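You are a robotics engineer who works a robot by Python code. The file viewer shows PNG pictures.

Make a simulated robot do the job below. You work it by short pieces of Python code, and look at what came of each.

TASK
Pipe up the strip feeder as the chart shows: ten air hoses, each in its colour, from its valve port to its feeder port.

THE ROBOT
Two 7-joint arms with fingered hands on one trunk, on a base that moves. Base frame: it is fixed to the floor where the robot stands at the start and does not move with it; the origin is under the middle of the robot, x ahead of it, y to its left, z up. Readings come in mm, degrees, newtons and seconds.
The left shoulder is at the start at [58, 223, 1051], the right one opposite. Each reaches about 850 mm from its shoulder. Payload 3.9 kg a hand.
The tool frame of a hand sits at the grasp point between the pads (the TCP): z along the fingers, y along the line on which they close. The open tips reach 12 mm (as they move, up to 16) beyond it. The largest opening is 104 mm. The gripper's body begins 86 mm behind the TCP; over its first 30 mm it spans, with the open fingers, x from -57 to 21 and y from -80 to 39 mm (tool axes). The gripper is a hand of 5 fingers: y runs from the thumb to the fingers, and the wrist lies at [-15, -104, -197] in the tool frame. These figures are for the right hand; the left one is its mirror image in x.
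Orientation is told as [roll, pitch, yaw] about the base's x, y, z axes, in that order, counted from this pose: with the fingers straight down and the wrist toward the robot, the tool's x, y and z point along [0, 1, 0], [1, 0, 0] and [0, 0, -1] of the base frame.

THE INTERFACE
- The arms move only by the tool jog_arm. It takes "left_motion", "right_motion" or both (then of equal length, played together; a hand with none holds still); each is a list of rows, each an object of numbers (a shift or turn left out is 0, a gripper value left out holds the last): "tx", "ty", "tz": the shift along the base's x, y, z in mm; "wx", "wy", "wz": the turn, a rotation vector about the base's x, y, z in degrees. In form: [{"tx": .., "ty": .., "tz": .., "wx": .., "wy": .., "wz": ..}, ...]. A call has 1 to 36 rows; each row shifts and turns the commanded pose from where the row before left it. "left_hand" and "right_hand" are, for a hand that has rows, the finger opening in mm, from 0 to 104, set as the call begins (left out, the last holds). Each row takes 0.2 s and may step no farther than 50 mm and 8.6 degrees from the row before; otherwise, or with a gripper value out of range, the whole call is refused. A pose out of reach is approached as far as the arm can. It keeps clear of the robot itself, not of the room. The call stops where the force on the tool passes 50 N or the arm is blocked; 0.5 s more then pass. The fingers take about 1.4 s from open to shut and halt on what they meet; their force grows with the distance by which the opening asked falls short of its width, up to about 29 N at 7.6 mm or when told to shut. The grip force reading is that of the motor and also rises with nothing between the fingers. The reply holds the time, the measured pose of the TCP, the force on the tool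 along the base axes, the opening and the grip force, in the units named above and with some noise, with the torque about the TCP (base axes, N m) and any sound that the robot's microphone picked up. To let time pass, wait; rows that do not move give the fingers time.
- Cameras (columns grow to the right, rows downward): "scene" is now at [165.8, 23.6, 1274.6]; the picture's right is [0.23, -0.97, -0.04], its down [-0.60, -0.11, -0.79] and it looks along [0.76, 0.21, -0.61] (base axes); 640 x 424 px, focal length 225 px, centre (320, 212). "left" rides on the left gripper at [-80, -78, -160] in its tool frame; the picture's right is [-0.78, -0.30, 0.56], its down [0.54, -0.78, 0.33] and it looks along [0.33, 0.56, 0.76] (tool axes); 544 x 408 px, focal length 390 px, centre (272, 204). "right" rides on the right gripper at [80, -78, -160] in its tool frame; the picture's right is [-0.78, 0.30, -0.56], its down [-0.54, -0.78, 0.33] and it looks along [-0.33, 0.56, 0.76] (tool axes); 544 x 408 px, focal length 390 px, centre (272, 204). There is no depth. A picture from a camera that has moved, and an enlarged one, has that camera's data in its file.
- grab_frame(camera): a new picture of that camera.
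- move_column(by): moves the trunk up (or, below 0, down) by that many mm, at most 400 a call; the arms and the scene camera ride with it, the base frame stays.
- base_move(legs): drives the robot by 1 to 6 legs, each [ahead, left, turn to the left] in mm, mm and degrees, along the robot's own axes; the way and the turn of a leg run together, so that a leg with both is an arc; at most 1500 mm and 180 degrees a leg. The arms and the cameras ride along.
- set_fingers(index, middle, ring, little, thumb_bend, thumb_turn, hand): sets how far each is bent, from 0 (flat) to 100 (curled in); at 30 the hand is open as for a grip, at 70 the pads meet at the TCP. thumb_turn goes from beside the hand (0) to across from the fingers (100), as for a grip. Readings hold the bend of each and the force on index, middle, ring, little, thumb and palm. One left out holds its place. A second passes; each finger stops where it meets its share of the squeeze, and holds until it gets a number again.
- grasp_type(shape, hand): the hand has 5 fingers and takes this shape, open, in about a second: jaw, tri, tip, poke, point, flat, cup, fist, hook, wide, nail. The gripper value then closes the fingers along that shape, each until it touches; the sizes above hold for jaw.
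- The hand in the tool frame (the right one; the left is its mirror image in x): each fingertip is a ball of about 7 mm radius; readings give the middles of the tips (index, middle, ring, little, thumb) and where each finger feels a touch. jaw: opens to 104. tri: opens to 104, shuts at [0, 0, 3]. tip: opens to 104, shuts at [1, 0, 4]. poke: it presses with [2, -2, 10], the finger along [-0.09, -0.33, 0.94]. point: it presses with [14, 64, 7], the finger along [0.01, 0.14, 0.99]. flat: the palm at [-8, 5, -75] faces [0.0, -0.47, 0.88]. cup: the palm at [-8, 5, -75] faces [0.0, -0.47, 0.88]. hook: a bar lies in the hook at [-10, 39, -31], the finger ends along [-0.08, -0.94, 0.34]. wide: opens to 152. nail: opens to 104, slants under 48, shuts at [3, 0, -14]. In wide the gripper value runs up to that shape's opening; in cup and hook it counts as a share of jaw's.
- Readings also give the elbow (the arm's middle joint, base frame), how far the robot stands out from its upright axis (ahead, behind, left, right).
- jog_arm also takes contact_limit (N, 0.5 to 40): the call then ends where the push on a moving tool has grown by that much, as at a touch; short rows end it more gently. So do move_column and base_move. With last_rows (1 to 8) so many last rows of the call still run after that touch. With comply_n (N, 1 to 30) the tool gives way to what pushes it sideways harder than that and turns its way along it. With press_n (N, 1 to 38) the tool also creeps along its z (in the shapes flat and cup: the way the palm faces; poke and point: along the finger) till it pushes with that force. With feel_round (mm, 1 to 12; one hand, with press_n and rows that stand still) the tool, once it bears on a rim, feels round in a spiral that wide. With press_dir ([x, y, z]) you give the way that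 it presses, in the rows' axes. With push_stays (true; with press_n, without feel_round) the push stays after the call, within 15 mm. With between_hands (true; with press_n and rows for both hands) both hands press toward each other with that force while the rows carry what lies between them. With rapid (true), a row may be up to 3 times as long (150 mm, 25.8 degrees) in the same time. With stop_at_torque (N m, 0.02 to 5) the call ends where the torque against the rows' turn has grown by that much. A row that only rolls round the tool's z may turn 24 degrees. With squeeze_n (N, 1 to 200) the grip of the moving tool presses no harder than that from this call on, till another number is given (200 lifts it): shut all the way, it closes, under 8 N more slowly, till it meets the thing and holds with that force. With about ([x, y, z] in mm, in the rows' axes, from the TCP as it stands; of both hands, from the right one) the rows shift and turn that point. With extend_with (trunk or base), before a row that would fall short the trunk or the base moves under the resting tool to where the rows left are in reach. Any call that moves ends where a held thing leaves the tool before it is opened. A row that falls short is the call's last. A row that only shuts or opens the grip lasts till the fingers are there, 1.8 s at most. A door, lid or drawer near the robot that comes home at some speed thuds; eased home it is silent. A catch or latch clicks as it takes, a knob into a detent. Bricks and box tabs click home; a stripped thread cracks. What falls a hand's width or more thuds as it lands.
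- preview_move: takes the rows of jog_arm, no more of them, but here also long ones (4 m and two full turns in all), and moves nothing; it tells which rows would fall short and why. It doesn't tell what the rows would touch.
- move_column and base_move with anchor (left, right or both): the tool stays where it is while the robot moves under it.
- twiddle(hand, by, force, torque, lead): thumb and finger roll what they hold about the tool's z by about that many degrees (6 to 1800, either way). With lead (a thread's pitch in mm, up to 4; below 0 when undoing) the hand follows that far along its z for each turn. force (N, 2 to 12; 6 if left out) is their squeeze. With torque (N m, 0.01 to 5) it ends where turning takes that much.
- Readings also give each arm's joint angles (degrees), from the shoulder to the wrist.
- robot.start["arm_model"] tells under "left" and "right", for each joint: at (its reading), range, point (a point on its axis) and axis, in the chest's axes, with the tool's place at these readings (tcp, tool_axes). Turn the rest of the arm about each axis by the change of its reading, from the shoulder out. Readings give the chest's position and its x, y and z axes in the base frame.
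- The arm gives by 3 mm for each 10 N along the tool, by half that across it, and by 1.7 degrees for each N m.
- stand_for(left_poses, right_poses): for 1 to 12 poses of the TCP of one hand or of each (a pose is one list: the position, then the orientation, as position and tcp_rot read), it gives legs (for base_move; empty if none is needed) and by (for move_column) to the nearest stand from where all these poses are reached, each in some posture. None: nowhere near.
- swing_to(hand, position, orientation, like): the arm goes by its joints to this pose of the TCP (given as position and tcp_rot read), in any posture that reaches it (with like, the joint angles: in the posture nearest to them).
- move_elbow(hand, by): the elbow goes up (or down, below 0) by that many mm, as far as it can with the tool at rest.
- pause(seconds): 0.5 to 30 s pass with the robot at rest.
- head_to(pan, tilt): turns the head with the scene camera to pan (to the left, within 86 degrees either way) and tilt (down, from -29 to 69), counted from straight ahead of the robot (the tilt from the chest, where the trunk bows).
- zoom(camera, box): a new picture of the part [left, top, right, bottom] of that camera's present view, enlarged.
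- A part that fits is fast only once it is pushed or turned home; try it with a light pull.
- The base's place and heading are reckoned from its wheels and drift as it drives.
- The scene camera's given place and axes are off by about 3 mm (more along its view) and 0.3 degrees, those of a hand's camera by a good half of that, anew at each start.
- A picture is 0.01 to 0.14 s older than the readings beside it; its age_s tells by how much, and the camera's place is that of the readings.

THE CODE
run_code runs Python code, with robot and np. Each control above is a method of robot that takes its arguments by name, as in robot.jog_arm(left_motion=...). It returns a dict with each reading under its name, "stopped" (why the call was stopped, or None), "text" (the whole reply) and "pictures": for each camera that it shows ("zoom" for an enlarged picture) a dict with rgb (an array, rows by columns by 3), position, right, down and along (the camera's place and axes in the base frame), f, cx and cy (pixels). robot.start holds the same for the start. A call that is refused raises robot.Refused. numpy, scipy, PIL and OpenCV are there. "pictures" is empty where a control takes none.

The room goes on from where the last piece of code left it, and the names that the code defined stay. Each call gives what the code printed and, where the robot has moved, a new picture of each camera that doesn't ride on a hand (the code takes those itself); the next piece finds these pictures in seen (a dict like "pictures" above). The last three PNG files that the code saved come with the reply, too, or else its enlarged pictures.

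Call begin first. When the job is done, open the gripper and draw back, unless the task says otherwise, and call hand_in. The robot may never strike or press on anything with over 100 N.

Request:
begin()

```text
The code runs in /workdir/runs/start0.
clock: 0.0
left_position: [339.5, 414.4, 1135.3]
left_tcp_rot: [0.0, -0.1, 0.0]
left_force: [0.4, -0.6, 0.0]
left_torque: [0.02, 0.02, -0.01]
left_gripper_width: 103.9
left_gripper_force: 0.1
left_shape: jaw
left_bend: [30.0, 30.0, 30.0, 30.0, 30.0, 97.0]
left_finger forces: [0.1, 0.0, 0.0, 0.0, 0.0, 0.1]
left_fingertips: [[-6.2, 58.0, 3.0], [10.5, 58.5, 3.9], [28.2, 59.9, 0.1], [42.9, 56.5, -19.6], [-0.6, -58.6, 1.4]]
left_joint angles: [45.5, 115.0, 5.3, 110.8, 114.8, -84.8, 21.2]
left_elbow: [-8.2, 519.6, 1173.5]
right_position: [435.5, -19.6, 1182.7]
right_tcp_rot: [0.0, 0.1, 0.0]
right_force: [-0.2, -0.6, -0.1]
right_torque: [-0.04, 0.03, -0.01]
right_gripper_width: 103.5
right_gripper_force: 0.1
right_shape: jaw
right_bend: [30.0, 30.0, 30.0, 30.0, 30.0, 97.0]
right_finger forces: [0.0, 0.0, 0.1, 0.1, 0.1, 0.0]
right_fingertips: [[6.1, 57.2, 2.5], [-11.2, 58.7, 3.8], [-28.2, 58.3, 0.9], [-43.5, 57.0, -19.3], [0.1, -58.9, 2.1]]
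right_joint angles: [135.8, 18.1, -71.1, 92.0, -90.1, 108.7, -106.2]
right_elbow: [312.3, -306.8, 1243.9]
trunk travel left (down, up): [-175.0, 216.0]
robot x, y, heading: [-1.8, -0.4, 0.1]
stands out: [512.0, 424.0, 597.0, 375.0]
chest position: [19.0, 1.2, 1056.5]
chest axes: [[0.9859, -0.0003, -0.1671], [0.0, 1.0, -0.0017], [0.1671, 0.0017, 0.9859]]
head pan, tilt: [13.6, 28.3]
at 0 s; pictures: scene
```

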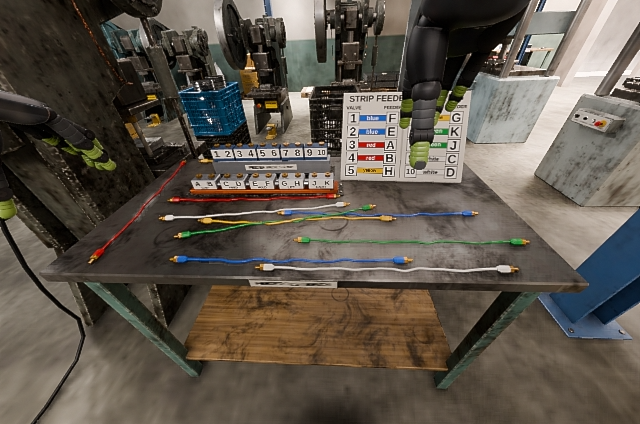

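```python
import json, time
print(robot.start.keys())
print(robot.start['arm_model'])
print(robot.start['text'] if 'text' in robot.start else '')
from PIL import Image
def save(p,name,scale=1):
    im=Image.fromarray(np.asarray(p['rgb']).astype(np.uint8))
    if scale!=1: im=im.resize((int(im.width*scale),int(im.height*scale)),Image.LANCZOS)
    im.save(name); return name
r=robot.zoom(camera='scene',box=[180,120,360,230]); print({k:(v if k!='rgb' else v.shape) for k,v in r['pictures']['zoom'].items()}); save(r['pictures']['zoom'],'a.png')
r=robot.zoom(camera='scene',box=[320,80,480,190]); save(r['pictures']['zoom'],'b.png')
r=robot.zoom(camera='scene',box=[220,250,360,320]); save(r['pictures']['zoom'],'c.png')
print(r['text'])
```

```text
dict_keys(['stopped', 'text', 'clock', 'left_position', 'left_tcp_rot', 'left_force', 'left_torque', 'left_gripper_width', 'left_gripper_force', 'left_shape', 'left_bend', 'left_finger forces', 'left_fingertips', 'left_joint angles', 'left_elbow', 'right_position', 'right_tcp_rot', 'right_force', 'right_torque', 'right_gripper_width', 'right_gripper_force', 'right_shape', 'right_bend', 'right_finger forces', 'right_fingertips', 'right_joint angles', 'right_elbow', 'trunk travel left (down, up)', 'robot x, y, heading', 'stands out', 'chest position', 'chest axes', 'head pan, tilt', 'pictures', 'arm_model'])
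{'left': {'at': [45.5, 115.04, 5.33, 110.85, 114.78, -84.84, 21.17], 'range': [[-66.0, 170.0], [-23.0, 147.0], [-147.0, 147.0], [2.0, 144.0], [-164.0, 164.0], [-115.0, 115.0], [-172.0, 172.0]], 'point': [[39.3, 151.7, 0.8], [39.3, 221.3, 0.9], [9.6, 310.2, 30.2], [-47.0, 517.1, 113.9], [19.9, 498.9, 184.3], [164.6, 424.8, 310.4], [204.6, 425.0, 272.6]], 'axis': [[0.0003, -1.0, -0.0017], [0.7005, -0.001, 0.7136], [0.3023, -0.9054, -0.298], [0.7088, 0.4226, -0.5649], [-0.7033, 0.36, -0.613], [-0.2466, -0.9323, -0.2647], [-0.7273, -0.0025, 0.6863]], 'slides': [False, False, False, False, False, False, False], 'tcp': [300.6, 410.4, 133.4], 'tool_axes': [[-0.0014, 1.0, 0.0021], [0.9858, 0.001, 0.1679], [0.1679, 0.0023, -0.9858]]}, 'right': {'at': [135.81, 18.06, -71.07, 91.96, -90.06, 108.66, -106.2], 'range': [[-66.0, 170.0], [-23.0, 147.0], [-147.0, 147.0], [2.0, 144.0], [-164.0, 164.0], [-115.0, 115.0], [-172.0, 172.0]], 'point': [[39.4, -155.3, 0.3], [39.4, -224.8, 0.2], [104.5, -255.4, 67.2], [255.8, -308.7, 232.2], [264.1, -226.4, 286.2], [253.5, -39.5, 371.4], [293.5, -39.4, 333.6]], 'axis': [[0.0003, -1.0, -0.0017], [0.7174, 0.0014, -0.6966], [0.6624, -0.3109, 0.6816], [-0.7486, -0.3096, 0.5863], [-0.0514, 0.9087, 0.4143], [-0.6603, 0.2803, -0.6968], [0.7263, 0.0023, -0.6873]], 'slides': [False, False, False, False, False, False, False], 'tcp': [389.3, -24.0, 194.3], 'tool_axes': [[-0.0008, 1.0, 0.0025], [0.9861, 0.0003, 0.1664], [0.1664, 0.0026, -0.9861]]}}
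clock: 0.0
left_position: [339.5, 414.4, 1135.3]
left_tcp_rot: [0.0, -0.1, 0.0]
left_force: [0.4, -0.6, 0.0]
left_torque: [0.02, 0.02, -0.01]
left_gripper_width: 103.9
left_gripper_force: 0.1
left_shape: jaw
left_bend: [30.0, 30.0, 30.0, 30.0, 30.0, 97.0]
left_finger forces: [0.1, 0.0, 0.0, 0.0, 0.0, 0.1]
left_fingertips: [[-6.2, 58.0, 3.0], [10.5, 58.5, 3.9], [28.2, 59.9, 0.1], [42.9, 56.5, -19.6], [-0.6, -58.6, 1.4]]
left_joint angles: [45.5, 115.0, 5.3, 110.8, 114.8, -84.8, 21.2]
left_elbow: [-8.2, 519.6, 1173.5]
right_position: [435.5, -19.6, 1182.7]
right_tcp_rot: [0.0, 0.1, 0.0]
right_force: [-0.2, -0.6, -0.1]
right_torque: [-0.04, 0.03, -0.01]
right_gripper_width: 103.5
right_gripper_force: 0.1
right_shape: jaw
right_bend: [30.0, 30.0, 30.0, 30.0, 30.0, 97.0]
right_finger forces: [0.0, 0.0, 0.1, 0.1, 0.1, 0.0]
right_fingertips: [[6.1, 57.2, 2.5], [-11.2, 58.7, 3.8], [-28.2, 58.3, 0.9], [-43.5, 57.0, -19.3], [0.1, -58.9, 2.1]]
right_joint angles: [135.8, 18.1, -71.1, 92.0, -90.1, 108.7, -106.2]
right_elbow: [312.3, -306.8, 1243.9]
trunk travel left (down, up): [-175.0, 216.0]
robot x, y, heading: [-1.8, -0.4, 0.1]
stands out: [512.0, 424.0, 597.0, 375.0]
chest position: [19.0, 1.2, 1056.5]
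chest axes: [[0.9859, -0.0003, -0.1671], [0.0, 1.0, -0.0017], [0.1671, 0.0017, 0.9859]]
head pan, tilt: [13.6, 28.3]
{'position': array([ 165.8,   23.6, 1274.6]), 'right': array([ 0.2319, -0.972 , -0.0376]), 'down': array([-0.6009, -0.1127, -0.7913]), 'along': array([ 0.7649,  0.2061, -0.6103]), 'f': 798.7, 'cx': 497.8, 'cy': 343.6, 'age_s': 0.038, 'rgb': (424, 640, 3)}
4.57 times; it has an f, cx and cy of its own
at 0 s; pictures: a.png, b.png, c.png
```

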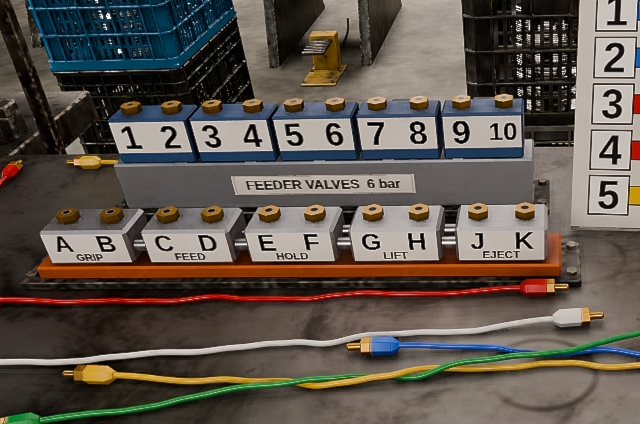

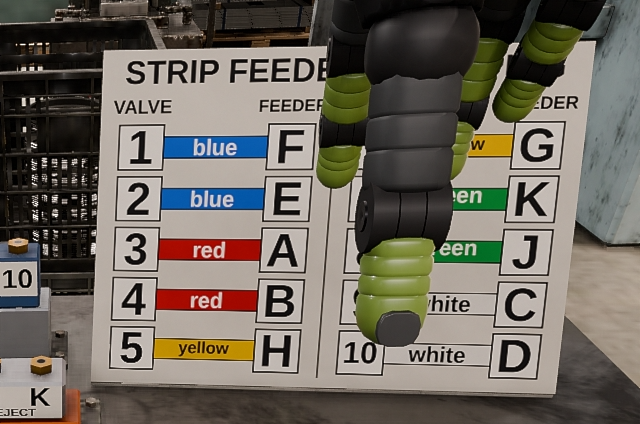

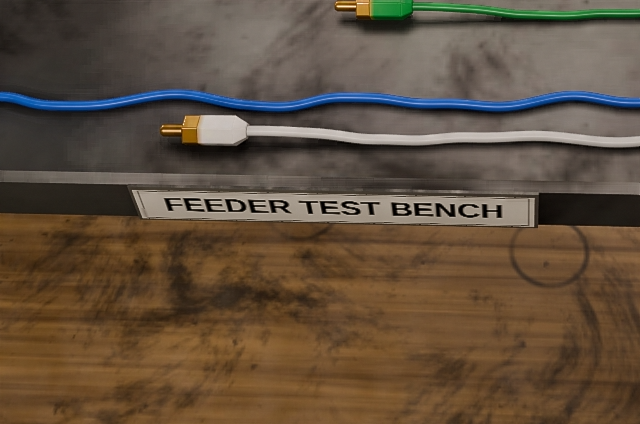

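```python
r=robot.jog_arm(right_motion=[{'tx':-8,'ty':-40}]*7)
print(r['text'])
r=robot.zoom(camera='scene',box=[330,85,480,190]); save(r['pictures']['zoom'],'a.png')
r=robot.grab_frame(camera='left'); save(r['pictures']['left'],'b.png'); print({k:(v if k!='rgb' else v.shape) for k,v in r['pictures']['left'].items()})
r=robot.grab_frame(camera='right'); save(r['pictures']['right'],'c.png'); print({k:(v if k!='rgb' else v.shape) for k,v in r['pictures']['right'].items()})
```

```text
clock: 1.9
left_position: [337.4, 413.8, 1136.5]
left_tcp_rot: [0.0, -0.1, 0.0]
left_force: [-0.9, 0.9, -0.4]
left_torque: [0.02, 0.01, 0.02]
left_gripper_width: 103.9
left_gripper_force: 0.1
left_shape: jaw
left_bend: [30.0, 30.0, 30.0, 30.0, 30.0, 97.0]
left_finger forces: [0.1, 0.1, 0.0, 0.1, 0.1, 0.1]
left_fingertips: [[-6.2, 58.0, 3.0], [10.5, 58.5, 3.9], [28.2, 59.9, 0.1], [42.9, 56.5, -19.6], [-0.6, -58.6, 1.4]]
left_joint angles: [45.7, 114.7, 4.9, 111.0, 114.6, -84.8, 21.2]
left_elbow: [-11.7, 521.7, 1175.2]
right_position: [375.9, -301.6, 1182.7]
right_tcp_rot: [0.0, 0.0, 0.1]
right_force: [0.6, 0.3, -0.2]
right_torque: [0.0, -0.03, 0.0]
right_gripper_width: 103.5
right_gripper_force: 0.0
right_shape: jaw
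right_bend: [30.0, 30.0, 30.0, 30.0, 30.0, 97.0]
right_finger forces: [0.1, 0.0, 0.0, 0.0, 0.0, 0.1]
right_fingertips: [[6.1, 57.2, 2.5], [-11.2, 58.7, 3.8], [-28.2, 58.3, 0.9], [-43.5, 57.0, -19.3], [0.1, -58.9, 2.1]]
right_joint angles: [144.6, 63.9, -75.5, 107.9, -79.3, 109.5, -133.7]
right_elbow: [167.4, -508.9, 1169.0]
right joints allow a turn about the tool's z of: [40.0, -40.0]
trunk travel left (down, up): [-175.0, 216.0]
robot x, y, heading: [-1.8, -0.4, 0.1]
stands out: [453.0, 424.0, 595.0, 580.0]
chest position: [17.5, -0.3, 1058.6]
chest axes: [[0.9864, 0.0001, -0.1644], [-0.0001, 1.0, 0.0], [0.1644, 0.0001, 0.9864]]
head pan, tilt: [13.6, 28.3]
{'position': array([ 259.3,  333.2, 1296.5]), 'right': array([-0.2953, -0.7762, -0.5571]), 'down': array([-0.7775,  0.5341, -0.332 ]), 'along': array([ 0.5553,  0.335 , -0.7612]), 'f': 390.5, 'cx': 272.0, 'cy': 204.0, 'age_s': 0.019, 'rgb': (408, 544, 3)}
{'position': array([ 300. , -218.8, 1342. ]), 'right': array([ 0.2982, -0.7766,  0.5551]), 'down': array([-0.7766, -0.5355, -0.3319]), 'along': array([ 0.555 , -0.3321, -0.7627]), 'f': 390.5, 'cx': 272.0, 'cy': 204.0, 'age_s': 0.025, 'rgb': (408, 544, 3)}
at 2 s; pictures: scene, a.png, b.png, c.png
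```

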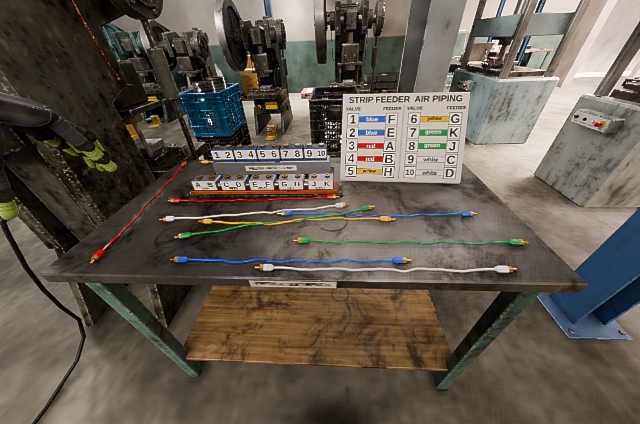

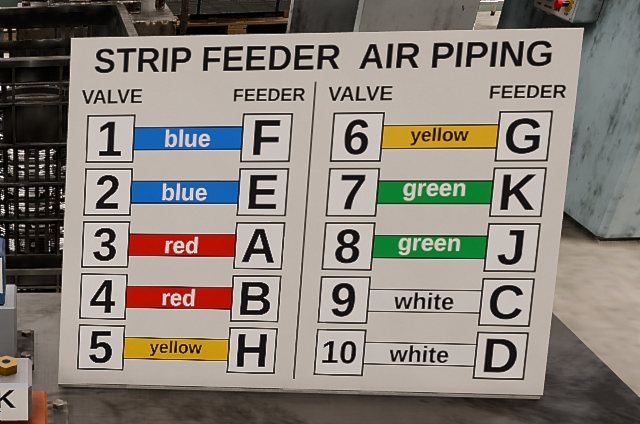

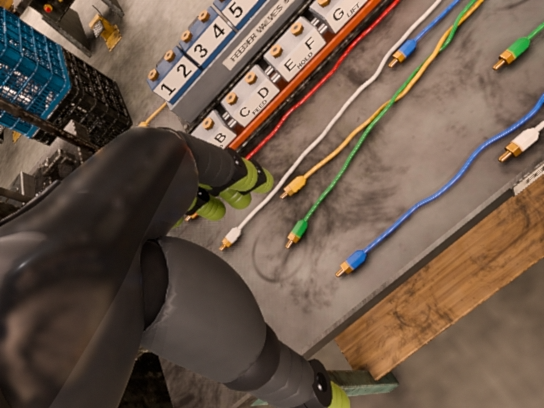

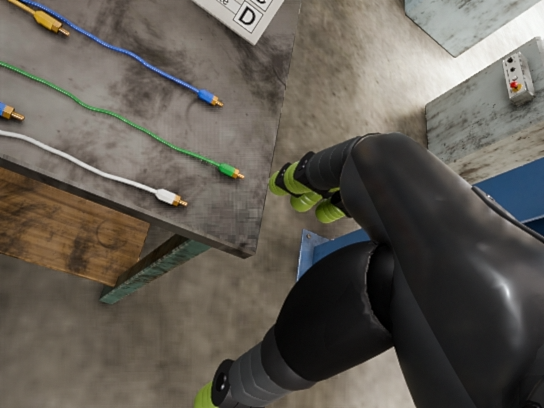

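```python
import cv2
from scipy.spatial.transform import Rotation as Rot
from scipy.optimize import least_squares
def ray(p,u,v):
    d=np.array(p['along'])+np.array(p['right'])*(u-p['cx'])/p['f']+np.array(p['down'])*(v-p['cy'])/p['f']
    return np.array(p['position'],float), d/np.linalg.norm(d)
def proj(p,X):
    X=np.asarray(X,float)-np.array(p['position'])
    z=X@np.array(p['along'])
    return np.stack([p['cx']+p['f']*(X@np.array(p['right']))/z, p['cy']+p['f']*(X@np.array(p['down']))/z],-1)
def tri(obs):
    A=np.zeros((3,3));b=np.zeros(3); rs=[]
    for p,u,v in obs:
        o,d=ray(p,u,v); M=np.eye(3)-np.outer(d,d); A+=M; b+=M@o; rs.append((o,M))
    X=np.linalg.solve(A,b)
    return X,[float(np.linalg.norm(M@(X-o))) for o,M in rs]
def onz(p,u,v,z):
    o,d=ray(p,u,v); return o+d*(z-o[2])/d[2]
def grab(c): return robot.grab_frame(camera=c)['pictures'][c]
def zoom(c,box): return robot.zoom(camera=c,box=[float(b) for b in box])['pictures']['zoom']
S=grab('scene');L=grab('left');Rr=grab('right')
np.set_printoptions(precision=1,suppress=True,linewidth=160)
for o in [[(L,338,275),(S,169,260)],[(L,288,247),(S,174,236)],[(L,221,249),(S,160,218)],[(Rr,186,204),(S,518,270)],[(Rr,243,177),(S,529,242)],[(Rr,247,256),(S,586,284)]]:
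    print(tri(o))
save(zoom('scene',[40,140,260,290]),'a.png');save(zoom('scene',[220,170,420,300]),'b.png');save(zoom('scene',[390,160,600,300]),'c.png')
```

```text
(array([426.7, 473.7, 870.3]), [2.0003218803926988, 2.000321880392791])
(array([495.3, 519.3, 874.4]), [0.543022769435757, 0.5430227694357427])
(array([555.8, 624.3, 871.5]), [1.385738937381503, 1.3857389373814821])
(array([ 560.9, -306.2,  866.7]), [1.939881156431534, 1.9398811564316953])
(array([ 651.6, -362.1,  872.3]), [1.1617354602350212, 1.161735460235011])
(array([ 542.6, -416.4,  870.7]), [0.688817655038242, 0.6888176550383631])
at 2 s; pictures: a.png, b.png, c.png
```

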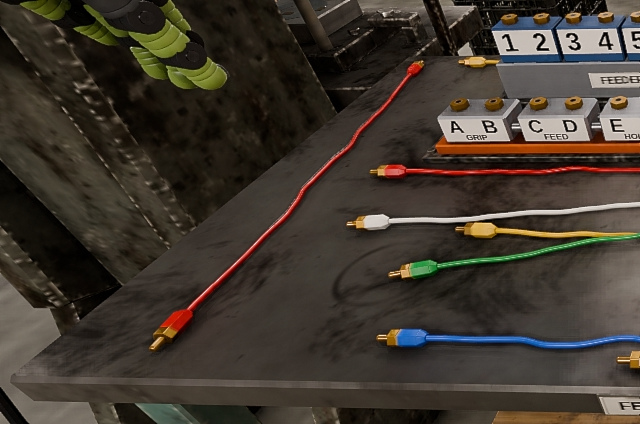

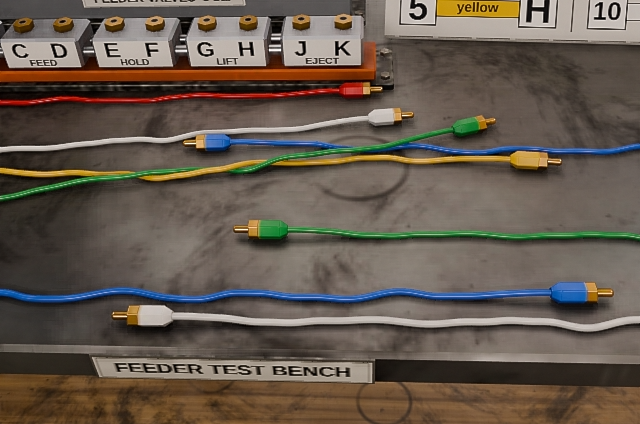

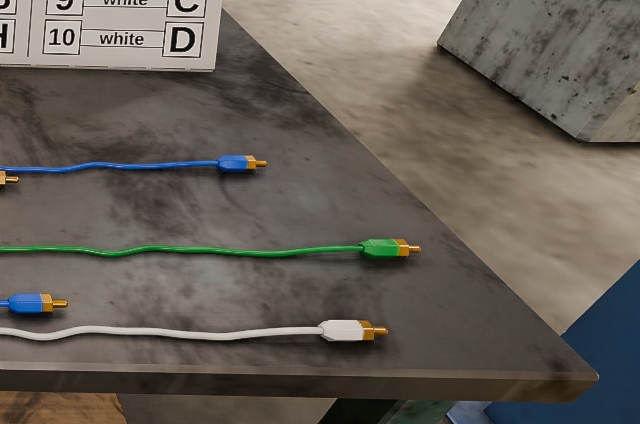

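```python
from PIL import ImageDraw
def ortho(ps,x0,x1,y0,y1,z,res=1.0,grid=100):
    # image: up = +x, left=+y
    xs=np.arange(x1,x0,-res); ys=np.arange(y1,y0,-res)
    Y,X=np.meshgrid(ys,xs); P=np.stack([X,Y,np.full_like(X,z,dtype=float)],-1).astype(float)
    out=np.zeros(X.shape+(3,),np.uint8)
    for p in ps:
        uv=proj(p,P).astype(np.float32); h,w=p['rgb'].shape[:2]
        dep=(P-p['position'])@np.array(p['along'])
        m=(uv[...,0]>=0)&(uv[...,0]<w-1)&(uv[...,1]>=0)&(uv[...,1]<h-1)&(dep>0)
        im=cv2.remap(np.ascontiguousarray(p['rgb']).astype(np.uint8),uv[...,0]-0.5,uv[...,1]-0.5,cv2.INTER_LINEAR)
        out[m]=im[m]
    im=Image.fromarray(out); d=ImageDraw.Draw(im)
    if grid:
        for x in np.arange(np.ceil(x0/grid)*grid,x1,grid):
            v=(x1-x)/res; d.line([0,v,12,v],fill=(0,255,255)); d.text((14,v-5),str(int(x)),fill=(0,255,255))
            for y in np.arange(np.ceil(y0/grid)*grid,y1,grid):
                u=(y1-y)/res; d.line([u-3,v,u+3,v],fill=(0,255,255)); d.line([u,v-3,u,v+3],fill=(0,255,255))
        for y in np.arange(np.ceil(y0/grid)*grid,y1,grid):
            u=(y1-y)/res; d.text((u-10,2),str(int(y)),fill=(0,255,255))
    return im
tiles=[S]
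for u in range(30,600,190):
    for v in (130,200):
        tiles.append(zoom('scene',[u,v,min(u+200,640),v+110]))
ortho(tiles,250,1250,-500,900,872,1.0).save('a.png')
```

```text
at 2 s; pictures: a.png
```

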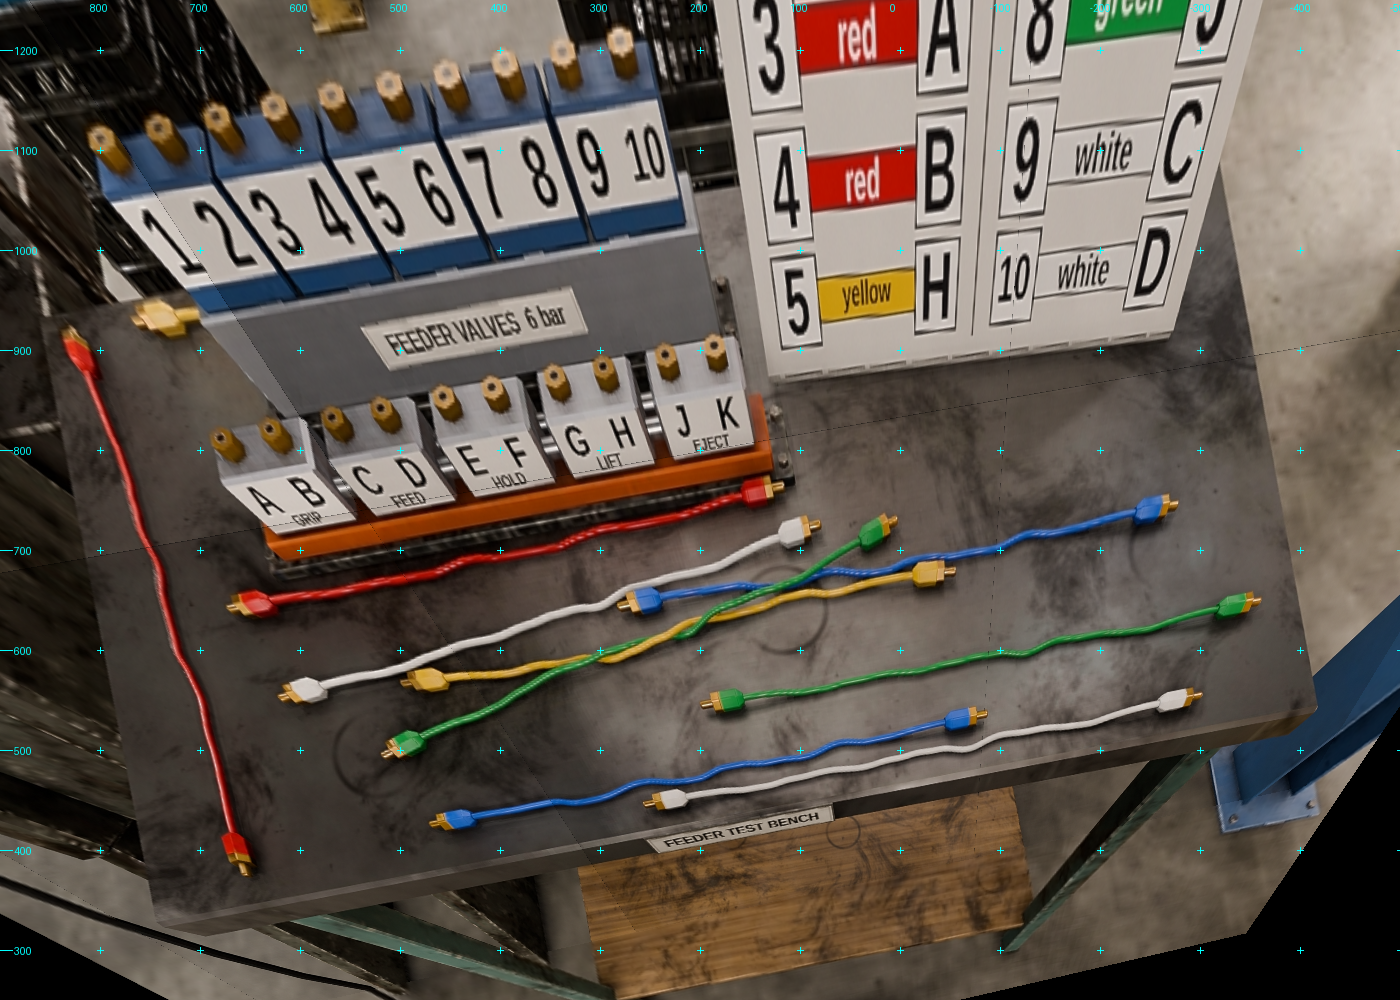

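```python
def show(r,h,keys=('position','tcp_rot','force','gripper_width','gripper_force','bend','finger forces','fingertips','joint angles')):
    print('stopped',r['stopped'],'t',r['clock'])
    for k in keys: print(' ',h,k,r.get(h+'_'+k))
r=robot.head_to(pan=-55,tilt=15)
ims=[]
for shp in ['tip','nail','tri']:
    r=robot.grasp_type(shape=shp,hand='right'); print(shp); show(r,'right',('gripper_width','bend','fingertips'))
    r=robot.jog_arm(right_motion=[{}]*7,right_hand=16); show(r,'right',('gripper_width','bend','fingertips'))
    S=grab('scene'); c=proj(S,np.array(r['right_position'])+[0,0,60]); 
    z=zoom('scene',[c[0]-110,c[1]-85,c[0]+110,c[1]+85]); Rr=grab('right')
    ims.append(np.hstack([cv2.resize(z['rgb'],(616,408)),Rr['rgb']]))
Image.fromarray(np.vstack(ims)).save('a.png')
print(r['text'])
```

```text
tip
stopped None t 4.7
  right gripper_width 97.8
  right bend [31.0, 92.0, 93.0, 92.0, 30.0, 97.0]
  right fingertips [[0.1, 58.3, 2.4], [-9.0, -4.5, -46.6], [-24.1, -7.7, -53.1], [-37.8, -8.6, -53.9], [0.1, -58.9, 2.1]]
stopped None t 7.7
  right gripper_width 16.0
  right bend [64.0, 93.0, 95.0, 96.0, 64.0, 100.0]
  right fingertips [[-0.9, 14.9, 3.9], [-9.2, -3.9, -46.8], [-25.3, -7.3, -55.3], [-36.4, -7.9, -62.2], [0.4, -15.6, 3.1]]
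nail
stopped None t 8.6
  right gripper_width 103.2
  right bend [30.0, 93.0, 95.0, 96.0, 30.0, 98.0]
  right fingertips [[0.2, 57.7, 2.7], [-9.1, -4.0, -47.5], [-25.3, -7.3, -55.3], [-36.4, -7.9, -62.2], [-0.2, -58.0, 2.1]]
stopped None t 12.0
  right gripper_width 15.4
  right bend [73.0, 93.0, 95.0, 96.0, 50.0, 100.0]
  right fingertips [[3.4, 14.5, -13.0], [-9.1, -4.0, -47.5], [-25.3, -7.3, -55.3], [-36.4, -7.9, -62.2], [2.7, -16.3, -15.0]]
tri
stopped None t 12.9
  right gripper_width 96.7
  right bend [31.0, 34.0, 95.0, 96.0, 33.0, 97.0]
  right fingertips [[7.4, 55.9, 4.1], [-9.0, 53.6, 5.3], [-25.3, -7.3, -55.3], [-36.4, -7.9, -62.2], [-0.1, -58.2, 1.9]]
stopped None t 16.0
  right gripper_width 17.3
  right bend [63.0, 64.0, 95.0, 96.0, 63.0, 100.0]
  right fingertips [[9.0, 13.9, 3.5], [-9.3, 15.2, 3.3], [-25.3, -7.3, -55.3], [-36.4, -7.9, -62.2], [-0.4, -17.1, 2.8]]
clock: 16.0
left_position: [337.7, 414.1, 1136.5]
left_tcp_rot: [0.0, -0.1, 0.0]
left_force: [-0.4, 0.3, 0.3]
left_mean force: [0.13, -0.09, -0.04]
left_torque: [0.0, 0.03, 0.0]
left_gripper_width: 103.9
left_gripper_force: 0.2
left_shape: jaw
left_bend: [30.0, 30.0, 30.0, 30.0, 30.0, 97.0]
left_finger forces: [0.0, 0.1, 0.1, 0.1, 0.0, 0.0]
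left_fingertips: [[-6.2, 58.0, 3.0], [10.5, 58.5, 3.9], [28.2, 59.9, 0.1], [42.9, 56.5, -19.6], [-0.6, -58.6, 1.4]]
left_joint angles: [45.7, 114.7, 4.9, 111.0, 114.6, -84.8, 21.2]
left_elbow: [-11.7, 521.7, 1175.2]
right_position: [376.9, -300.9, 1183.3]
right_tcp_rot: [-0.1, 0.1, 0.0]
right_force: [-0.3, -0.7, 0.0]
right_mean force: [-0.16, -0.11, -0.06]
right_torque: [-0.01, 0.01, 0.0]
right_gripper_width: 17.3
right_gripper_force: 0.0
right_shape: tri
right_bend: [63.0, 64.0, 95.0, 96.0, 63.0, 100.0]
right_finger forces: [0.1, 0.0, 0.0, 0.0, 0.1, 0.1]
right_fingertips: [[9.0, 13.9, 3.5], [-9.3, 15.2, 3.3], [-25.3, -7.3, -55.3], [-36.4, -7.9, -62.2], [-0.4, -17.1, 2.8]]
right_joint angles: [144.7, 63.7, -75.5, 107.7, -79.4, 109.6, -133.8]
right_elbow: [165.3, -506.7, 1172.2]
right joints allow a turn about the tool's z of: [40.0, -40.0]
trunk travel left (down, up): [-175.0, 216.0]
robot x, y, heading: [-1.8, -0.4, 0.1]
stands out: [432.0, 424.0, 596.0, 580.0]
chest position: [17.8, 0.0, 1058.6]
chest axes: [[0.9863, 0.0, -0.1647], [0.0, 1.0, -0.0003], [0.1647, 0.0003, 0.9863]]
head pan, tilt: [-54.9, 15.0]
at 16 s; pictures: scene, a.png
```

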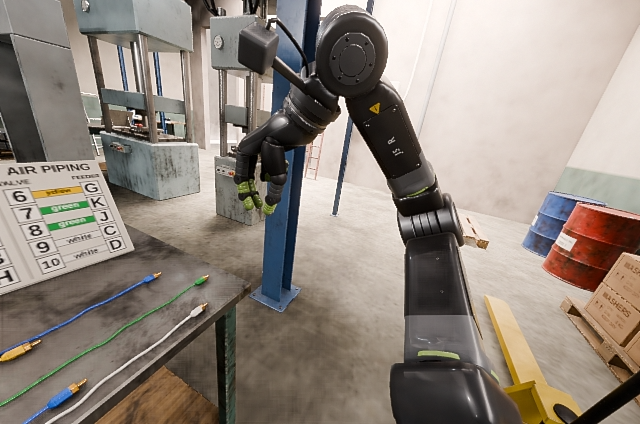

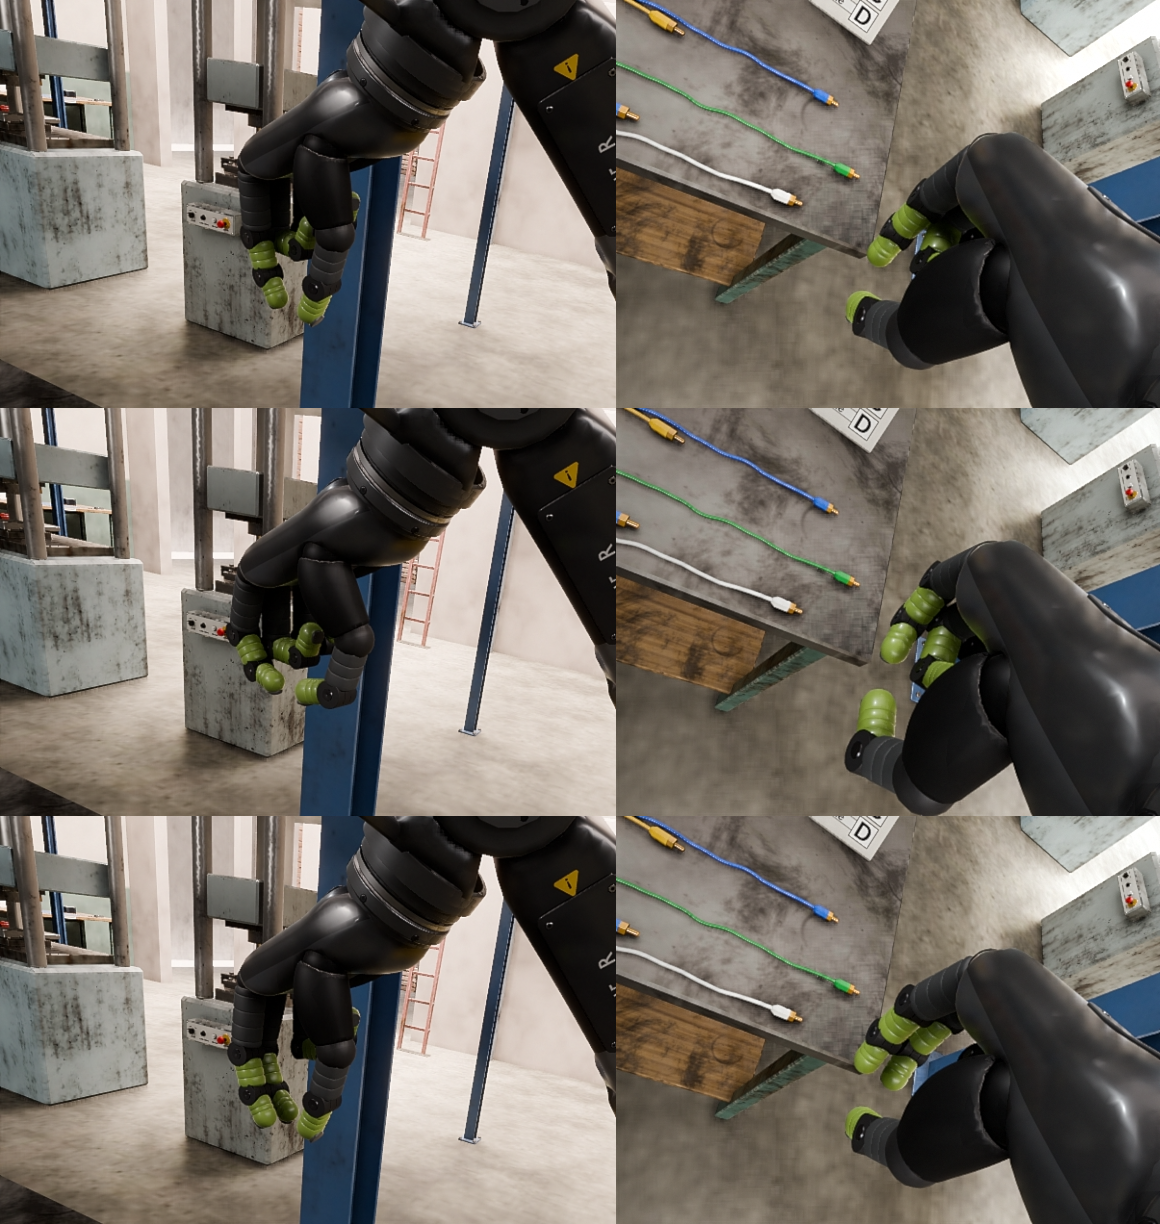

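```python
r=robot.grasp_type(shape='tip',hand='right')
r=robot.grasp_type(shape='tip',hand='left')
r=robot.head_to(pan=0,tilt=69)
S=grab('scene'); 
ortho([S],-300,1100,-700,900,0,2.0).save('a.png')
print(r['text'])
```

```text
clock: 19.7
left_position: [337.7, 414.1, 1136.5]
left_tcp_rot: [0.0, -0.1, 0.0]
left_force: [-1.3, 0.5, -0.6]
left_torque: [0.01, -0.02, 0.01]
left_gripper_width: 103.8
left_gripper_force: 0.0
left_shape: tip
left_bend: [30.0, 93.0, 95.0, 96.0, 30.0, 97.0]
left_finger forces: [0.0, 0.0, 0.0, 0.0, 0.1, 0.0]
left_fingertips: [[-1.0, 57.8, 2.6], [9.6, -4.1, -47.7], [25.2, -7.0, -54.9], [35.7, -7.5, -60.8], [0.2, -59.5, 1.9]]
left_joint angles: [45.7, 114.7, 4.9, 111.0, 114.6, -84.8, 21.2]
left_elbow: [-11.7, 521.7, 1175.2]
right_position: [376.9, -300.9, 1183.3]
right_tcp_rot: [-0.1, 0.1, 0.0]
right_force: [0.9, 0.2, -0.3]
right_torque: [-0.01, 0.0, 0.0]
right_gripper_width: 92.2
right_gripper_force: 0.1
right_shape: tip
right_bend: [30.0, 93.0, 95.0, 96.0, 35.0, 97.0]
right_finger forces: [0.0, 0.1, 0.1, 0.1, 0.0, 0.0]
right_fingertips: [[-0.3, 59.4, 2.3], [-9.4, -3.9, -46.8], [-25.3, -7.3, -55.3], [-36.4, -7.9, -62.2], [0.6, -58.0, 1.0]]
right_joint angles: [144.7, 63.7, -75.5, 107.7, -79.4, 109.6, -133.8]
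right_elbow: [165.3, -506.7, 1172.2]
trunk travel left (down, up): [-175.0, 216.0]
robot x, y, heading: [-1.8, -0.4, 0.1]
stands out: [445.0, 424.0, 596.0, 580.0]
chest position: [17.8, 0.0, 1058.6]
chest axes: [[0.9863, -0.0001, -0.1647], [0.0, 1.0, -0.0003], [0.1647, 0.0003, 0.9863]]
head pan, tilt: [-0.1, 68.8]
at 20 s; pictures: scene, a.png
```

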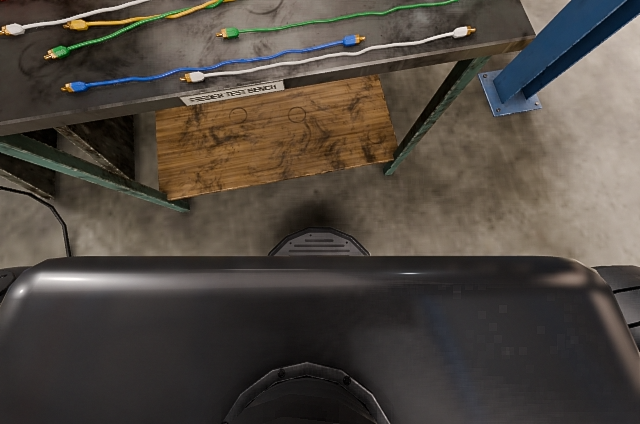

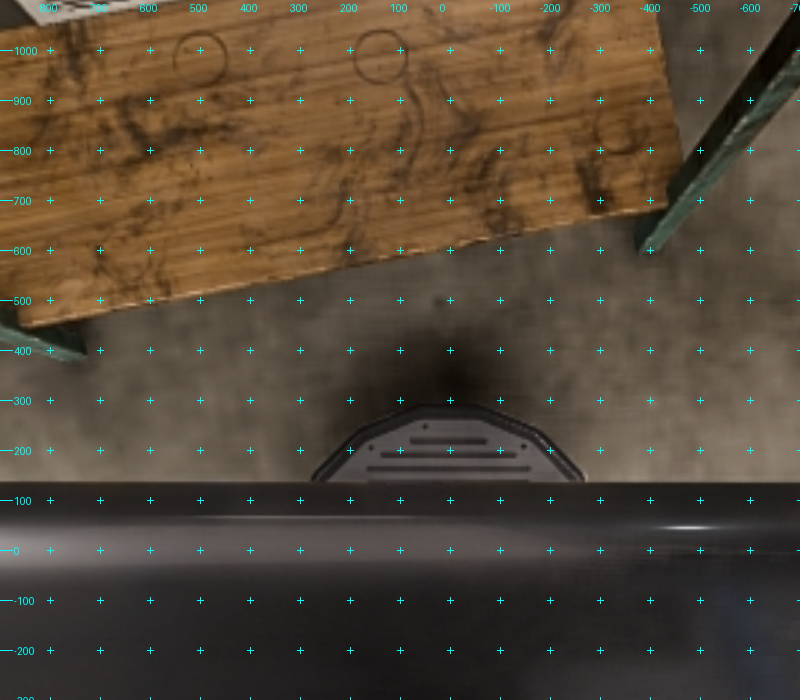

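```python
AM=robot.start['arm_model']
R0=np.array([[0,1,0],[1,0,0],[0,0,-1]],float).T  # columns: tool axes
def rpy2R(rpy): return Rot.from_euler('xyz',rpy,degrees=True).as_matrix()@R0
def R2rpy(R): return Rot.from_matrix(R@R0.T).as_euler('xyz',degrees=True)
def rv(v): return Rot.from_rotvec(np.radians(np.asarray(v,float))).as_matrix()
class Arm:
    def __init__(s,h):
        m=AM[h]; s.q0=np.array(m['at']); s.rng=np.array(m['range']); s.p=np.array(m['point']); s.a=np.array(m['axis']); s.a/=np.linalg.norm(s.a,axis=1)[:,None]
        s.tcp=np.array(m['tcp']); U,_,V=np.linalg.svd(np.array(m['tool_axes']).T); s.R=U@V
        s.K=[np.array([[0,-a[2],a[1]],[a[2],0,-a[0]],[-a[1],a[0],0]]) for a in s.a]; s.K2=[k@k for k in s.K]
    def fk(s,q):
        R=np.eye(3);t=np.zeros(3);P=[];A=[]
        for i in range(7):
            P.append(R@s.p[i]+t);A.append(R@s.a[i])
            th=np.radians(q[i]-s.q0[i]); Ri=np.eye(3)+np.sin(th)*s.K[i]+(1-np.cos(th))*s.K2[i]
            t=R@(s.p[i]-Ri@s.p[i])+t; R=R@Ri
        return R@s.tcp+t,R@s.R,np.array(P),np.array(A)
    def ik(s,p,R,q,iters=60,margin=3,center=0.0):
        q=np.array(q,float); lo=s.rng[:,0]+margin; hi=s.rng[:,1]-margin; mid=(lo+hi)/2; half=(hi-lo)/2
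        for it in range(iters):
            pp,RR,P,A=s.fk(q)
            E=R@RR.T; w=Rot.from_matrix(E).as_rotvec()
            e=np.concatenate([(p-pp)/300,w])
            ne=np.linalg.norm(e)
            if ne<1e-3 and (center==0 or it>iters-10): break
            J=np.vstack([np.cross(A,pp-P).T/300,A.T])
            u=(q-mid)/half
            W=1/(1+20*np.abs(u)**12)
            JW=J*W
            G=JW.T@np.linalg.inv(JW@J.T+1e-3*np.eye(6))
            dq=G@e
            if center and it<=iters-10:
                g=-center*u**5; dq+=g-G@(J@g)
            m=np.abs(dq).max()
            if m>0.35: dq*=0.35/m
            q=np.clip(q+np.degrees(dq),lo,hi)
        pp,RR,P,A=s.fk(q)
        return q,np.linalg.norm(p-pp),np.degrees(np.linalg.norm(Rot.from_matrix(R@RR.T).as_rotvec()))
ARM={h:Arm(h) for h in ('left','right')}
def chest(r): return np.array(r['chest position']),np.array(r['chest axes']).T
for h in ARM:
    c,C=chest(r); p,R,P,A=ARM[h].fk(r[h+'_joint angles']); print(c+C@p,r[h+'_position'],R2rpy(C@R),c+C@P[3],r[h+'_elbow'])
r=robot.head_to(pan=25,tilt=25)
S=grab('scene')
c=proj(S,[780,350,950]);print(c)
Z1=zoom('scene',[c[0]-90,c[1]-55,c[0]+90,c[1]+55]); save(Z1,'a.png',2)
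r=robot.jog_arm(left_motion=[{'tx':15,'ty':10,'wy':-3.5}]*6)
L=grab('left'); save(L,'b.png',2)
```

```text
[ 336.9  410.7 1138. ] [337.7, 414.1, 1136.5] [-0.1 -0.   0. ] [  -9.1  518.  1176.8] [-11.7, 521.7, 1175.2]
[ 376.7 -303.8 1184.1] [376.9, -300.9, 1183.3] [-0.  -0.   0.1] [ 167.5 -510.1 1170.9] [165.3, -506.7, 1172.2]
[320.1 180.8]
at 27 s; pictures: scene, a.png, b.png
```

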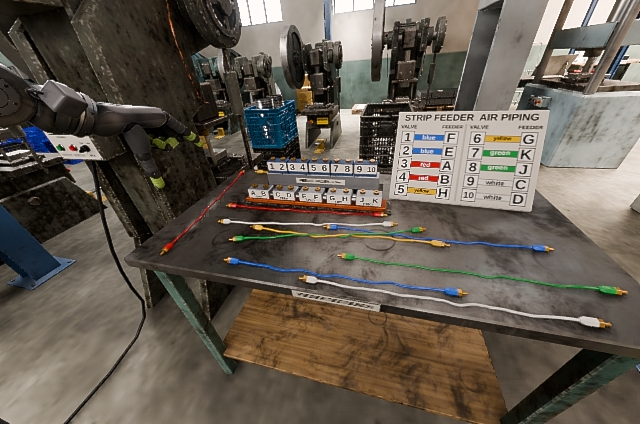

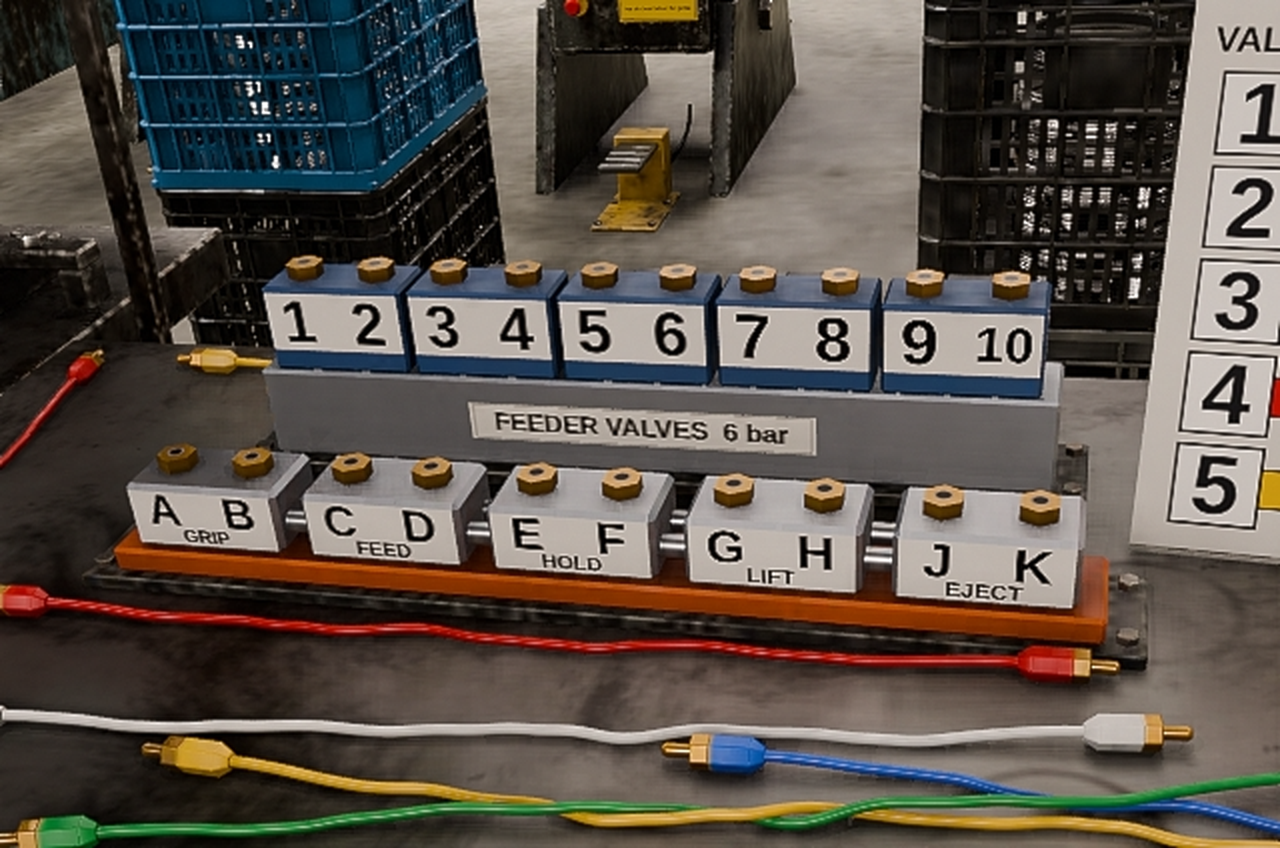

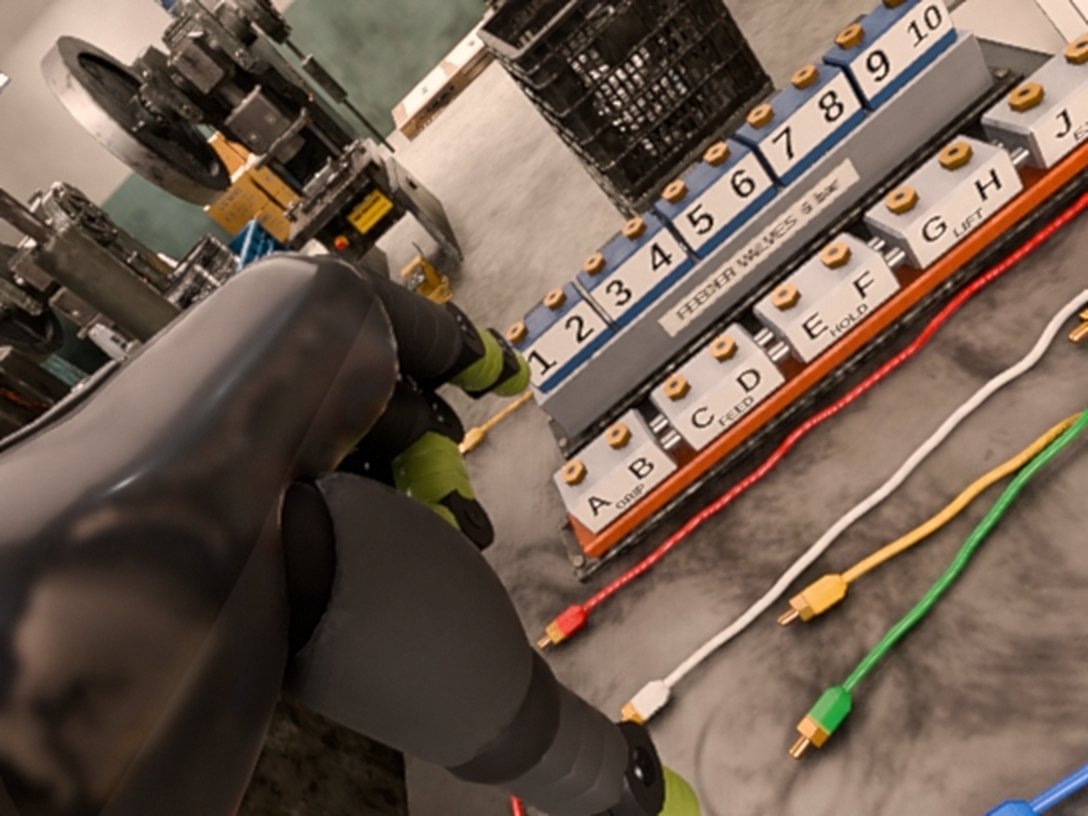

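```python
sv=[(305,260),(376,262),(448,264),(523,266),(599,268),(678,270),(758,272),(841,274),(925,276),(1012,278)]
lv=[(515,330),(553,296),(592,262),(632,226),(673,189),(715,151),(759,113),(803,73),(849,34)]
sf=[(176,451),(252,454),(351,459),(431,464),(537,470),(622,475),(733,481),(824,486),(943,493),(1040,499)]
lf=[(572,471),(617,433),(675,385),(723,346),(785,294),(835,252),(901,197),(955,152),(1026,94),(1082,47)]
for a,b in list(zip(sv,lv))+list(zip(sf,lf)):
    X,e=tri([(Z1,a[0]/2,a[1]/2),(L,b[0]/2,b[1]/2)]); print(X,round(e[0],1))
r=robot.head_to(pan=60,tilt=25)
S2=grab('scene'); ortho([S2],-400,1600,300,2300,0,2.5).save('a.png')
```

```text
[865.8 597.2 976.6] 1.5
[874.4 554.9 976.3] 1.3
[882.4 512.8 976. ] 1.3
[891.2 470.1 975.8] 1.1
[898.9 427.2 976.1] 0.8
[907.9 384.4 975.9] 0.5
[914.9 341.3 976. ] 0.7
[924.1 298.4 975.9] 0.4
[931.9 255.8 975.4] 0.9
[727.8 594.8 923.9] 1.2
[735.1 551.2 925.1] 1.1
[745.9 497.8 924.7] 1.3
[753.3 455.  924.7] 1.3
[764.6 401.  924.2] 1.1
[773.2 358.7 924. ] 0.8
[783.2 304.7 924.1] 0.7
[791.5 262.  924.1] 0.6
[802.1 207.8 923.5] 0.7
[812.2 165.3 922.2] 0.6
at 31 s; pictures: scene, a.png
```

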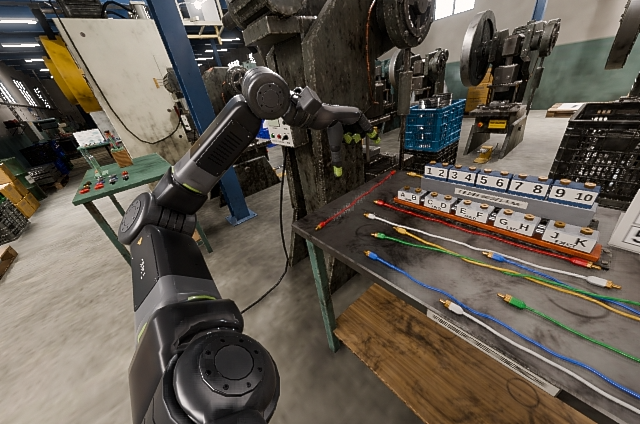

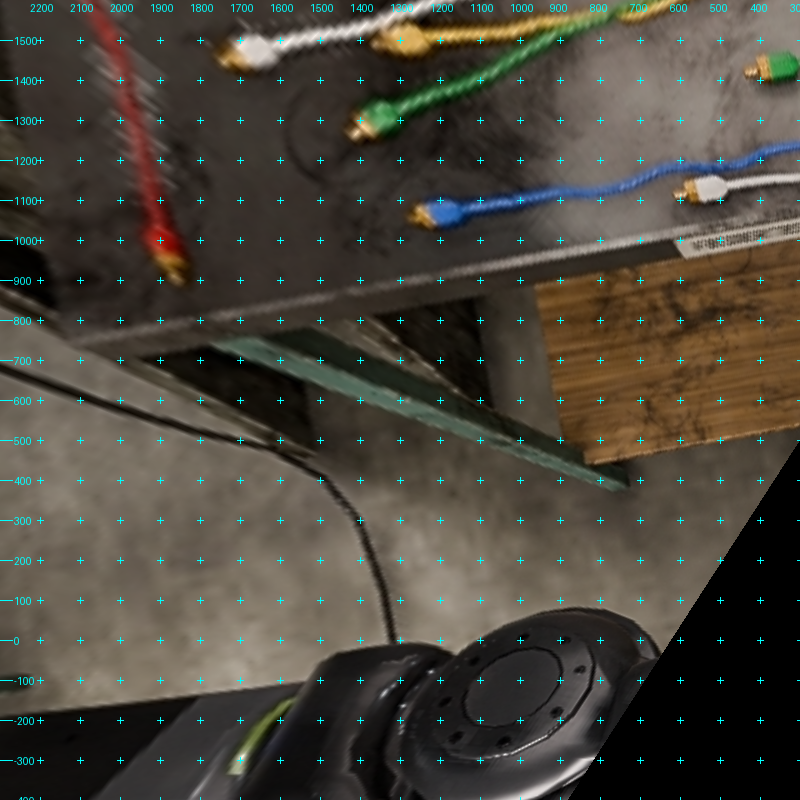

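```python
r=robot.jog_arm(left_motion=[{'tx':-15,'ty':-15,'wy':3.5}]*6)
r=robot.head_to(pan=0,tilt=35)
for i in range(2):
    r=robot.move_column(by=80); print(r['chest position'],r['chest axes'][0],r['trunk travel left (down, up)'],r['stands out'],r['left_position'])
r=robot.base_move(legs=[[60,240,11]])
print(r['text'])
```

```text
[-9.8, 1.3, 1136.1] [0.9975, 0.0, -0.0706] [-255.0, 136.0] [447.0, 393.0, 595.0, 571.0] [337.9, 382.6, 1216.7]
[-26.3, -0.8, 1222.1] [0.9999, 0.0, -0.0125] [-335.0, 56.0] [447.0, 345.0, 594.0, 568.0] [336.8, 382.3, 1296.9]
clock: 42.6
left_position: [293.7, 679.9, 1296.8]
left_tcp_rot: [0.0, 0.0, 10.8]
left_force: [-0.4, 0.5, 0.6]
left_torque: [0.0, 0.03, 0.0]
left_gripper_width: 103.9
left_gripper_force: 0.0
left_shape: tip
left_bend: [30.0, 93.0, 95.0, 96.0, 30.0, 97.0]
left_finger forces: [0.0, 0.1, 0.1, 0.0, 0.0, 0.0]
left_fingertips: [[-1.0, 57.8, 2.6], [9.6, -4.1, -47.7], [25.2, -7.0, -54.9], [35.7, -7.5, -60.8], [0.2, -59.5, 1.9]]
left_joint angles: [18.9, 115.6, 18.4, 110.5, 112.1, -79.8, 26.9]
left_elbow: [-77.5, 742.0, 1367.9]
right_position: [462.1, 16.2, 1342.3]
right_tcp_rot: [-0.1, 0.1, 10.8]
right_force: [-0.1, 0.1, -0.1]
right_torque: [-0.01, -0.02, 0.01]
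right_gripper_width: 92.2
right_gripper_force: 0.1
right_shape: tip
right_bend: [30.0, 93.0, 95.0, 96.0, 35.0, 97.0]
right_finger forces: [0.0, 0.1, 0.0, 0.0, 0.1, 0.0]
right_fingertips: [[-0.3, 59.4, 2.3], [-9.4, -3.9, -46.8], [-25.3, -7.3, -55.3], [-36.4, -7.9, -62.2], [0.6, -58.0, 1.0]]
right_joint angles: [115.3, 57.3, -55.3, 103.1, -91.2, 115.2, -136.5]
right_elbow: [306.2, -206.9, 1311.4]
trunk travel left (down, up): [-335.0, 56.0]
robot x, y, heading: [31.8, 237.9, 10.7]
stands out: [446.0, 345.0, 594.0, 567.0]
chest position: [7.9, 236.3, 1222.3]
chest axes: [[0.9825, 0.1861, -0.0124], [-0.1861, 0.9825, -0.0007], [0.012, 0.003, 0.9999]]
head pan, tilt: [0.1, 35.0]
at 43 s; pictures: scene
```

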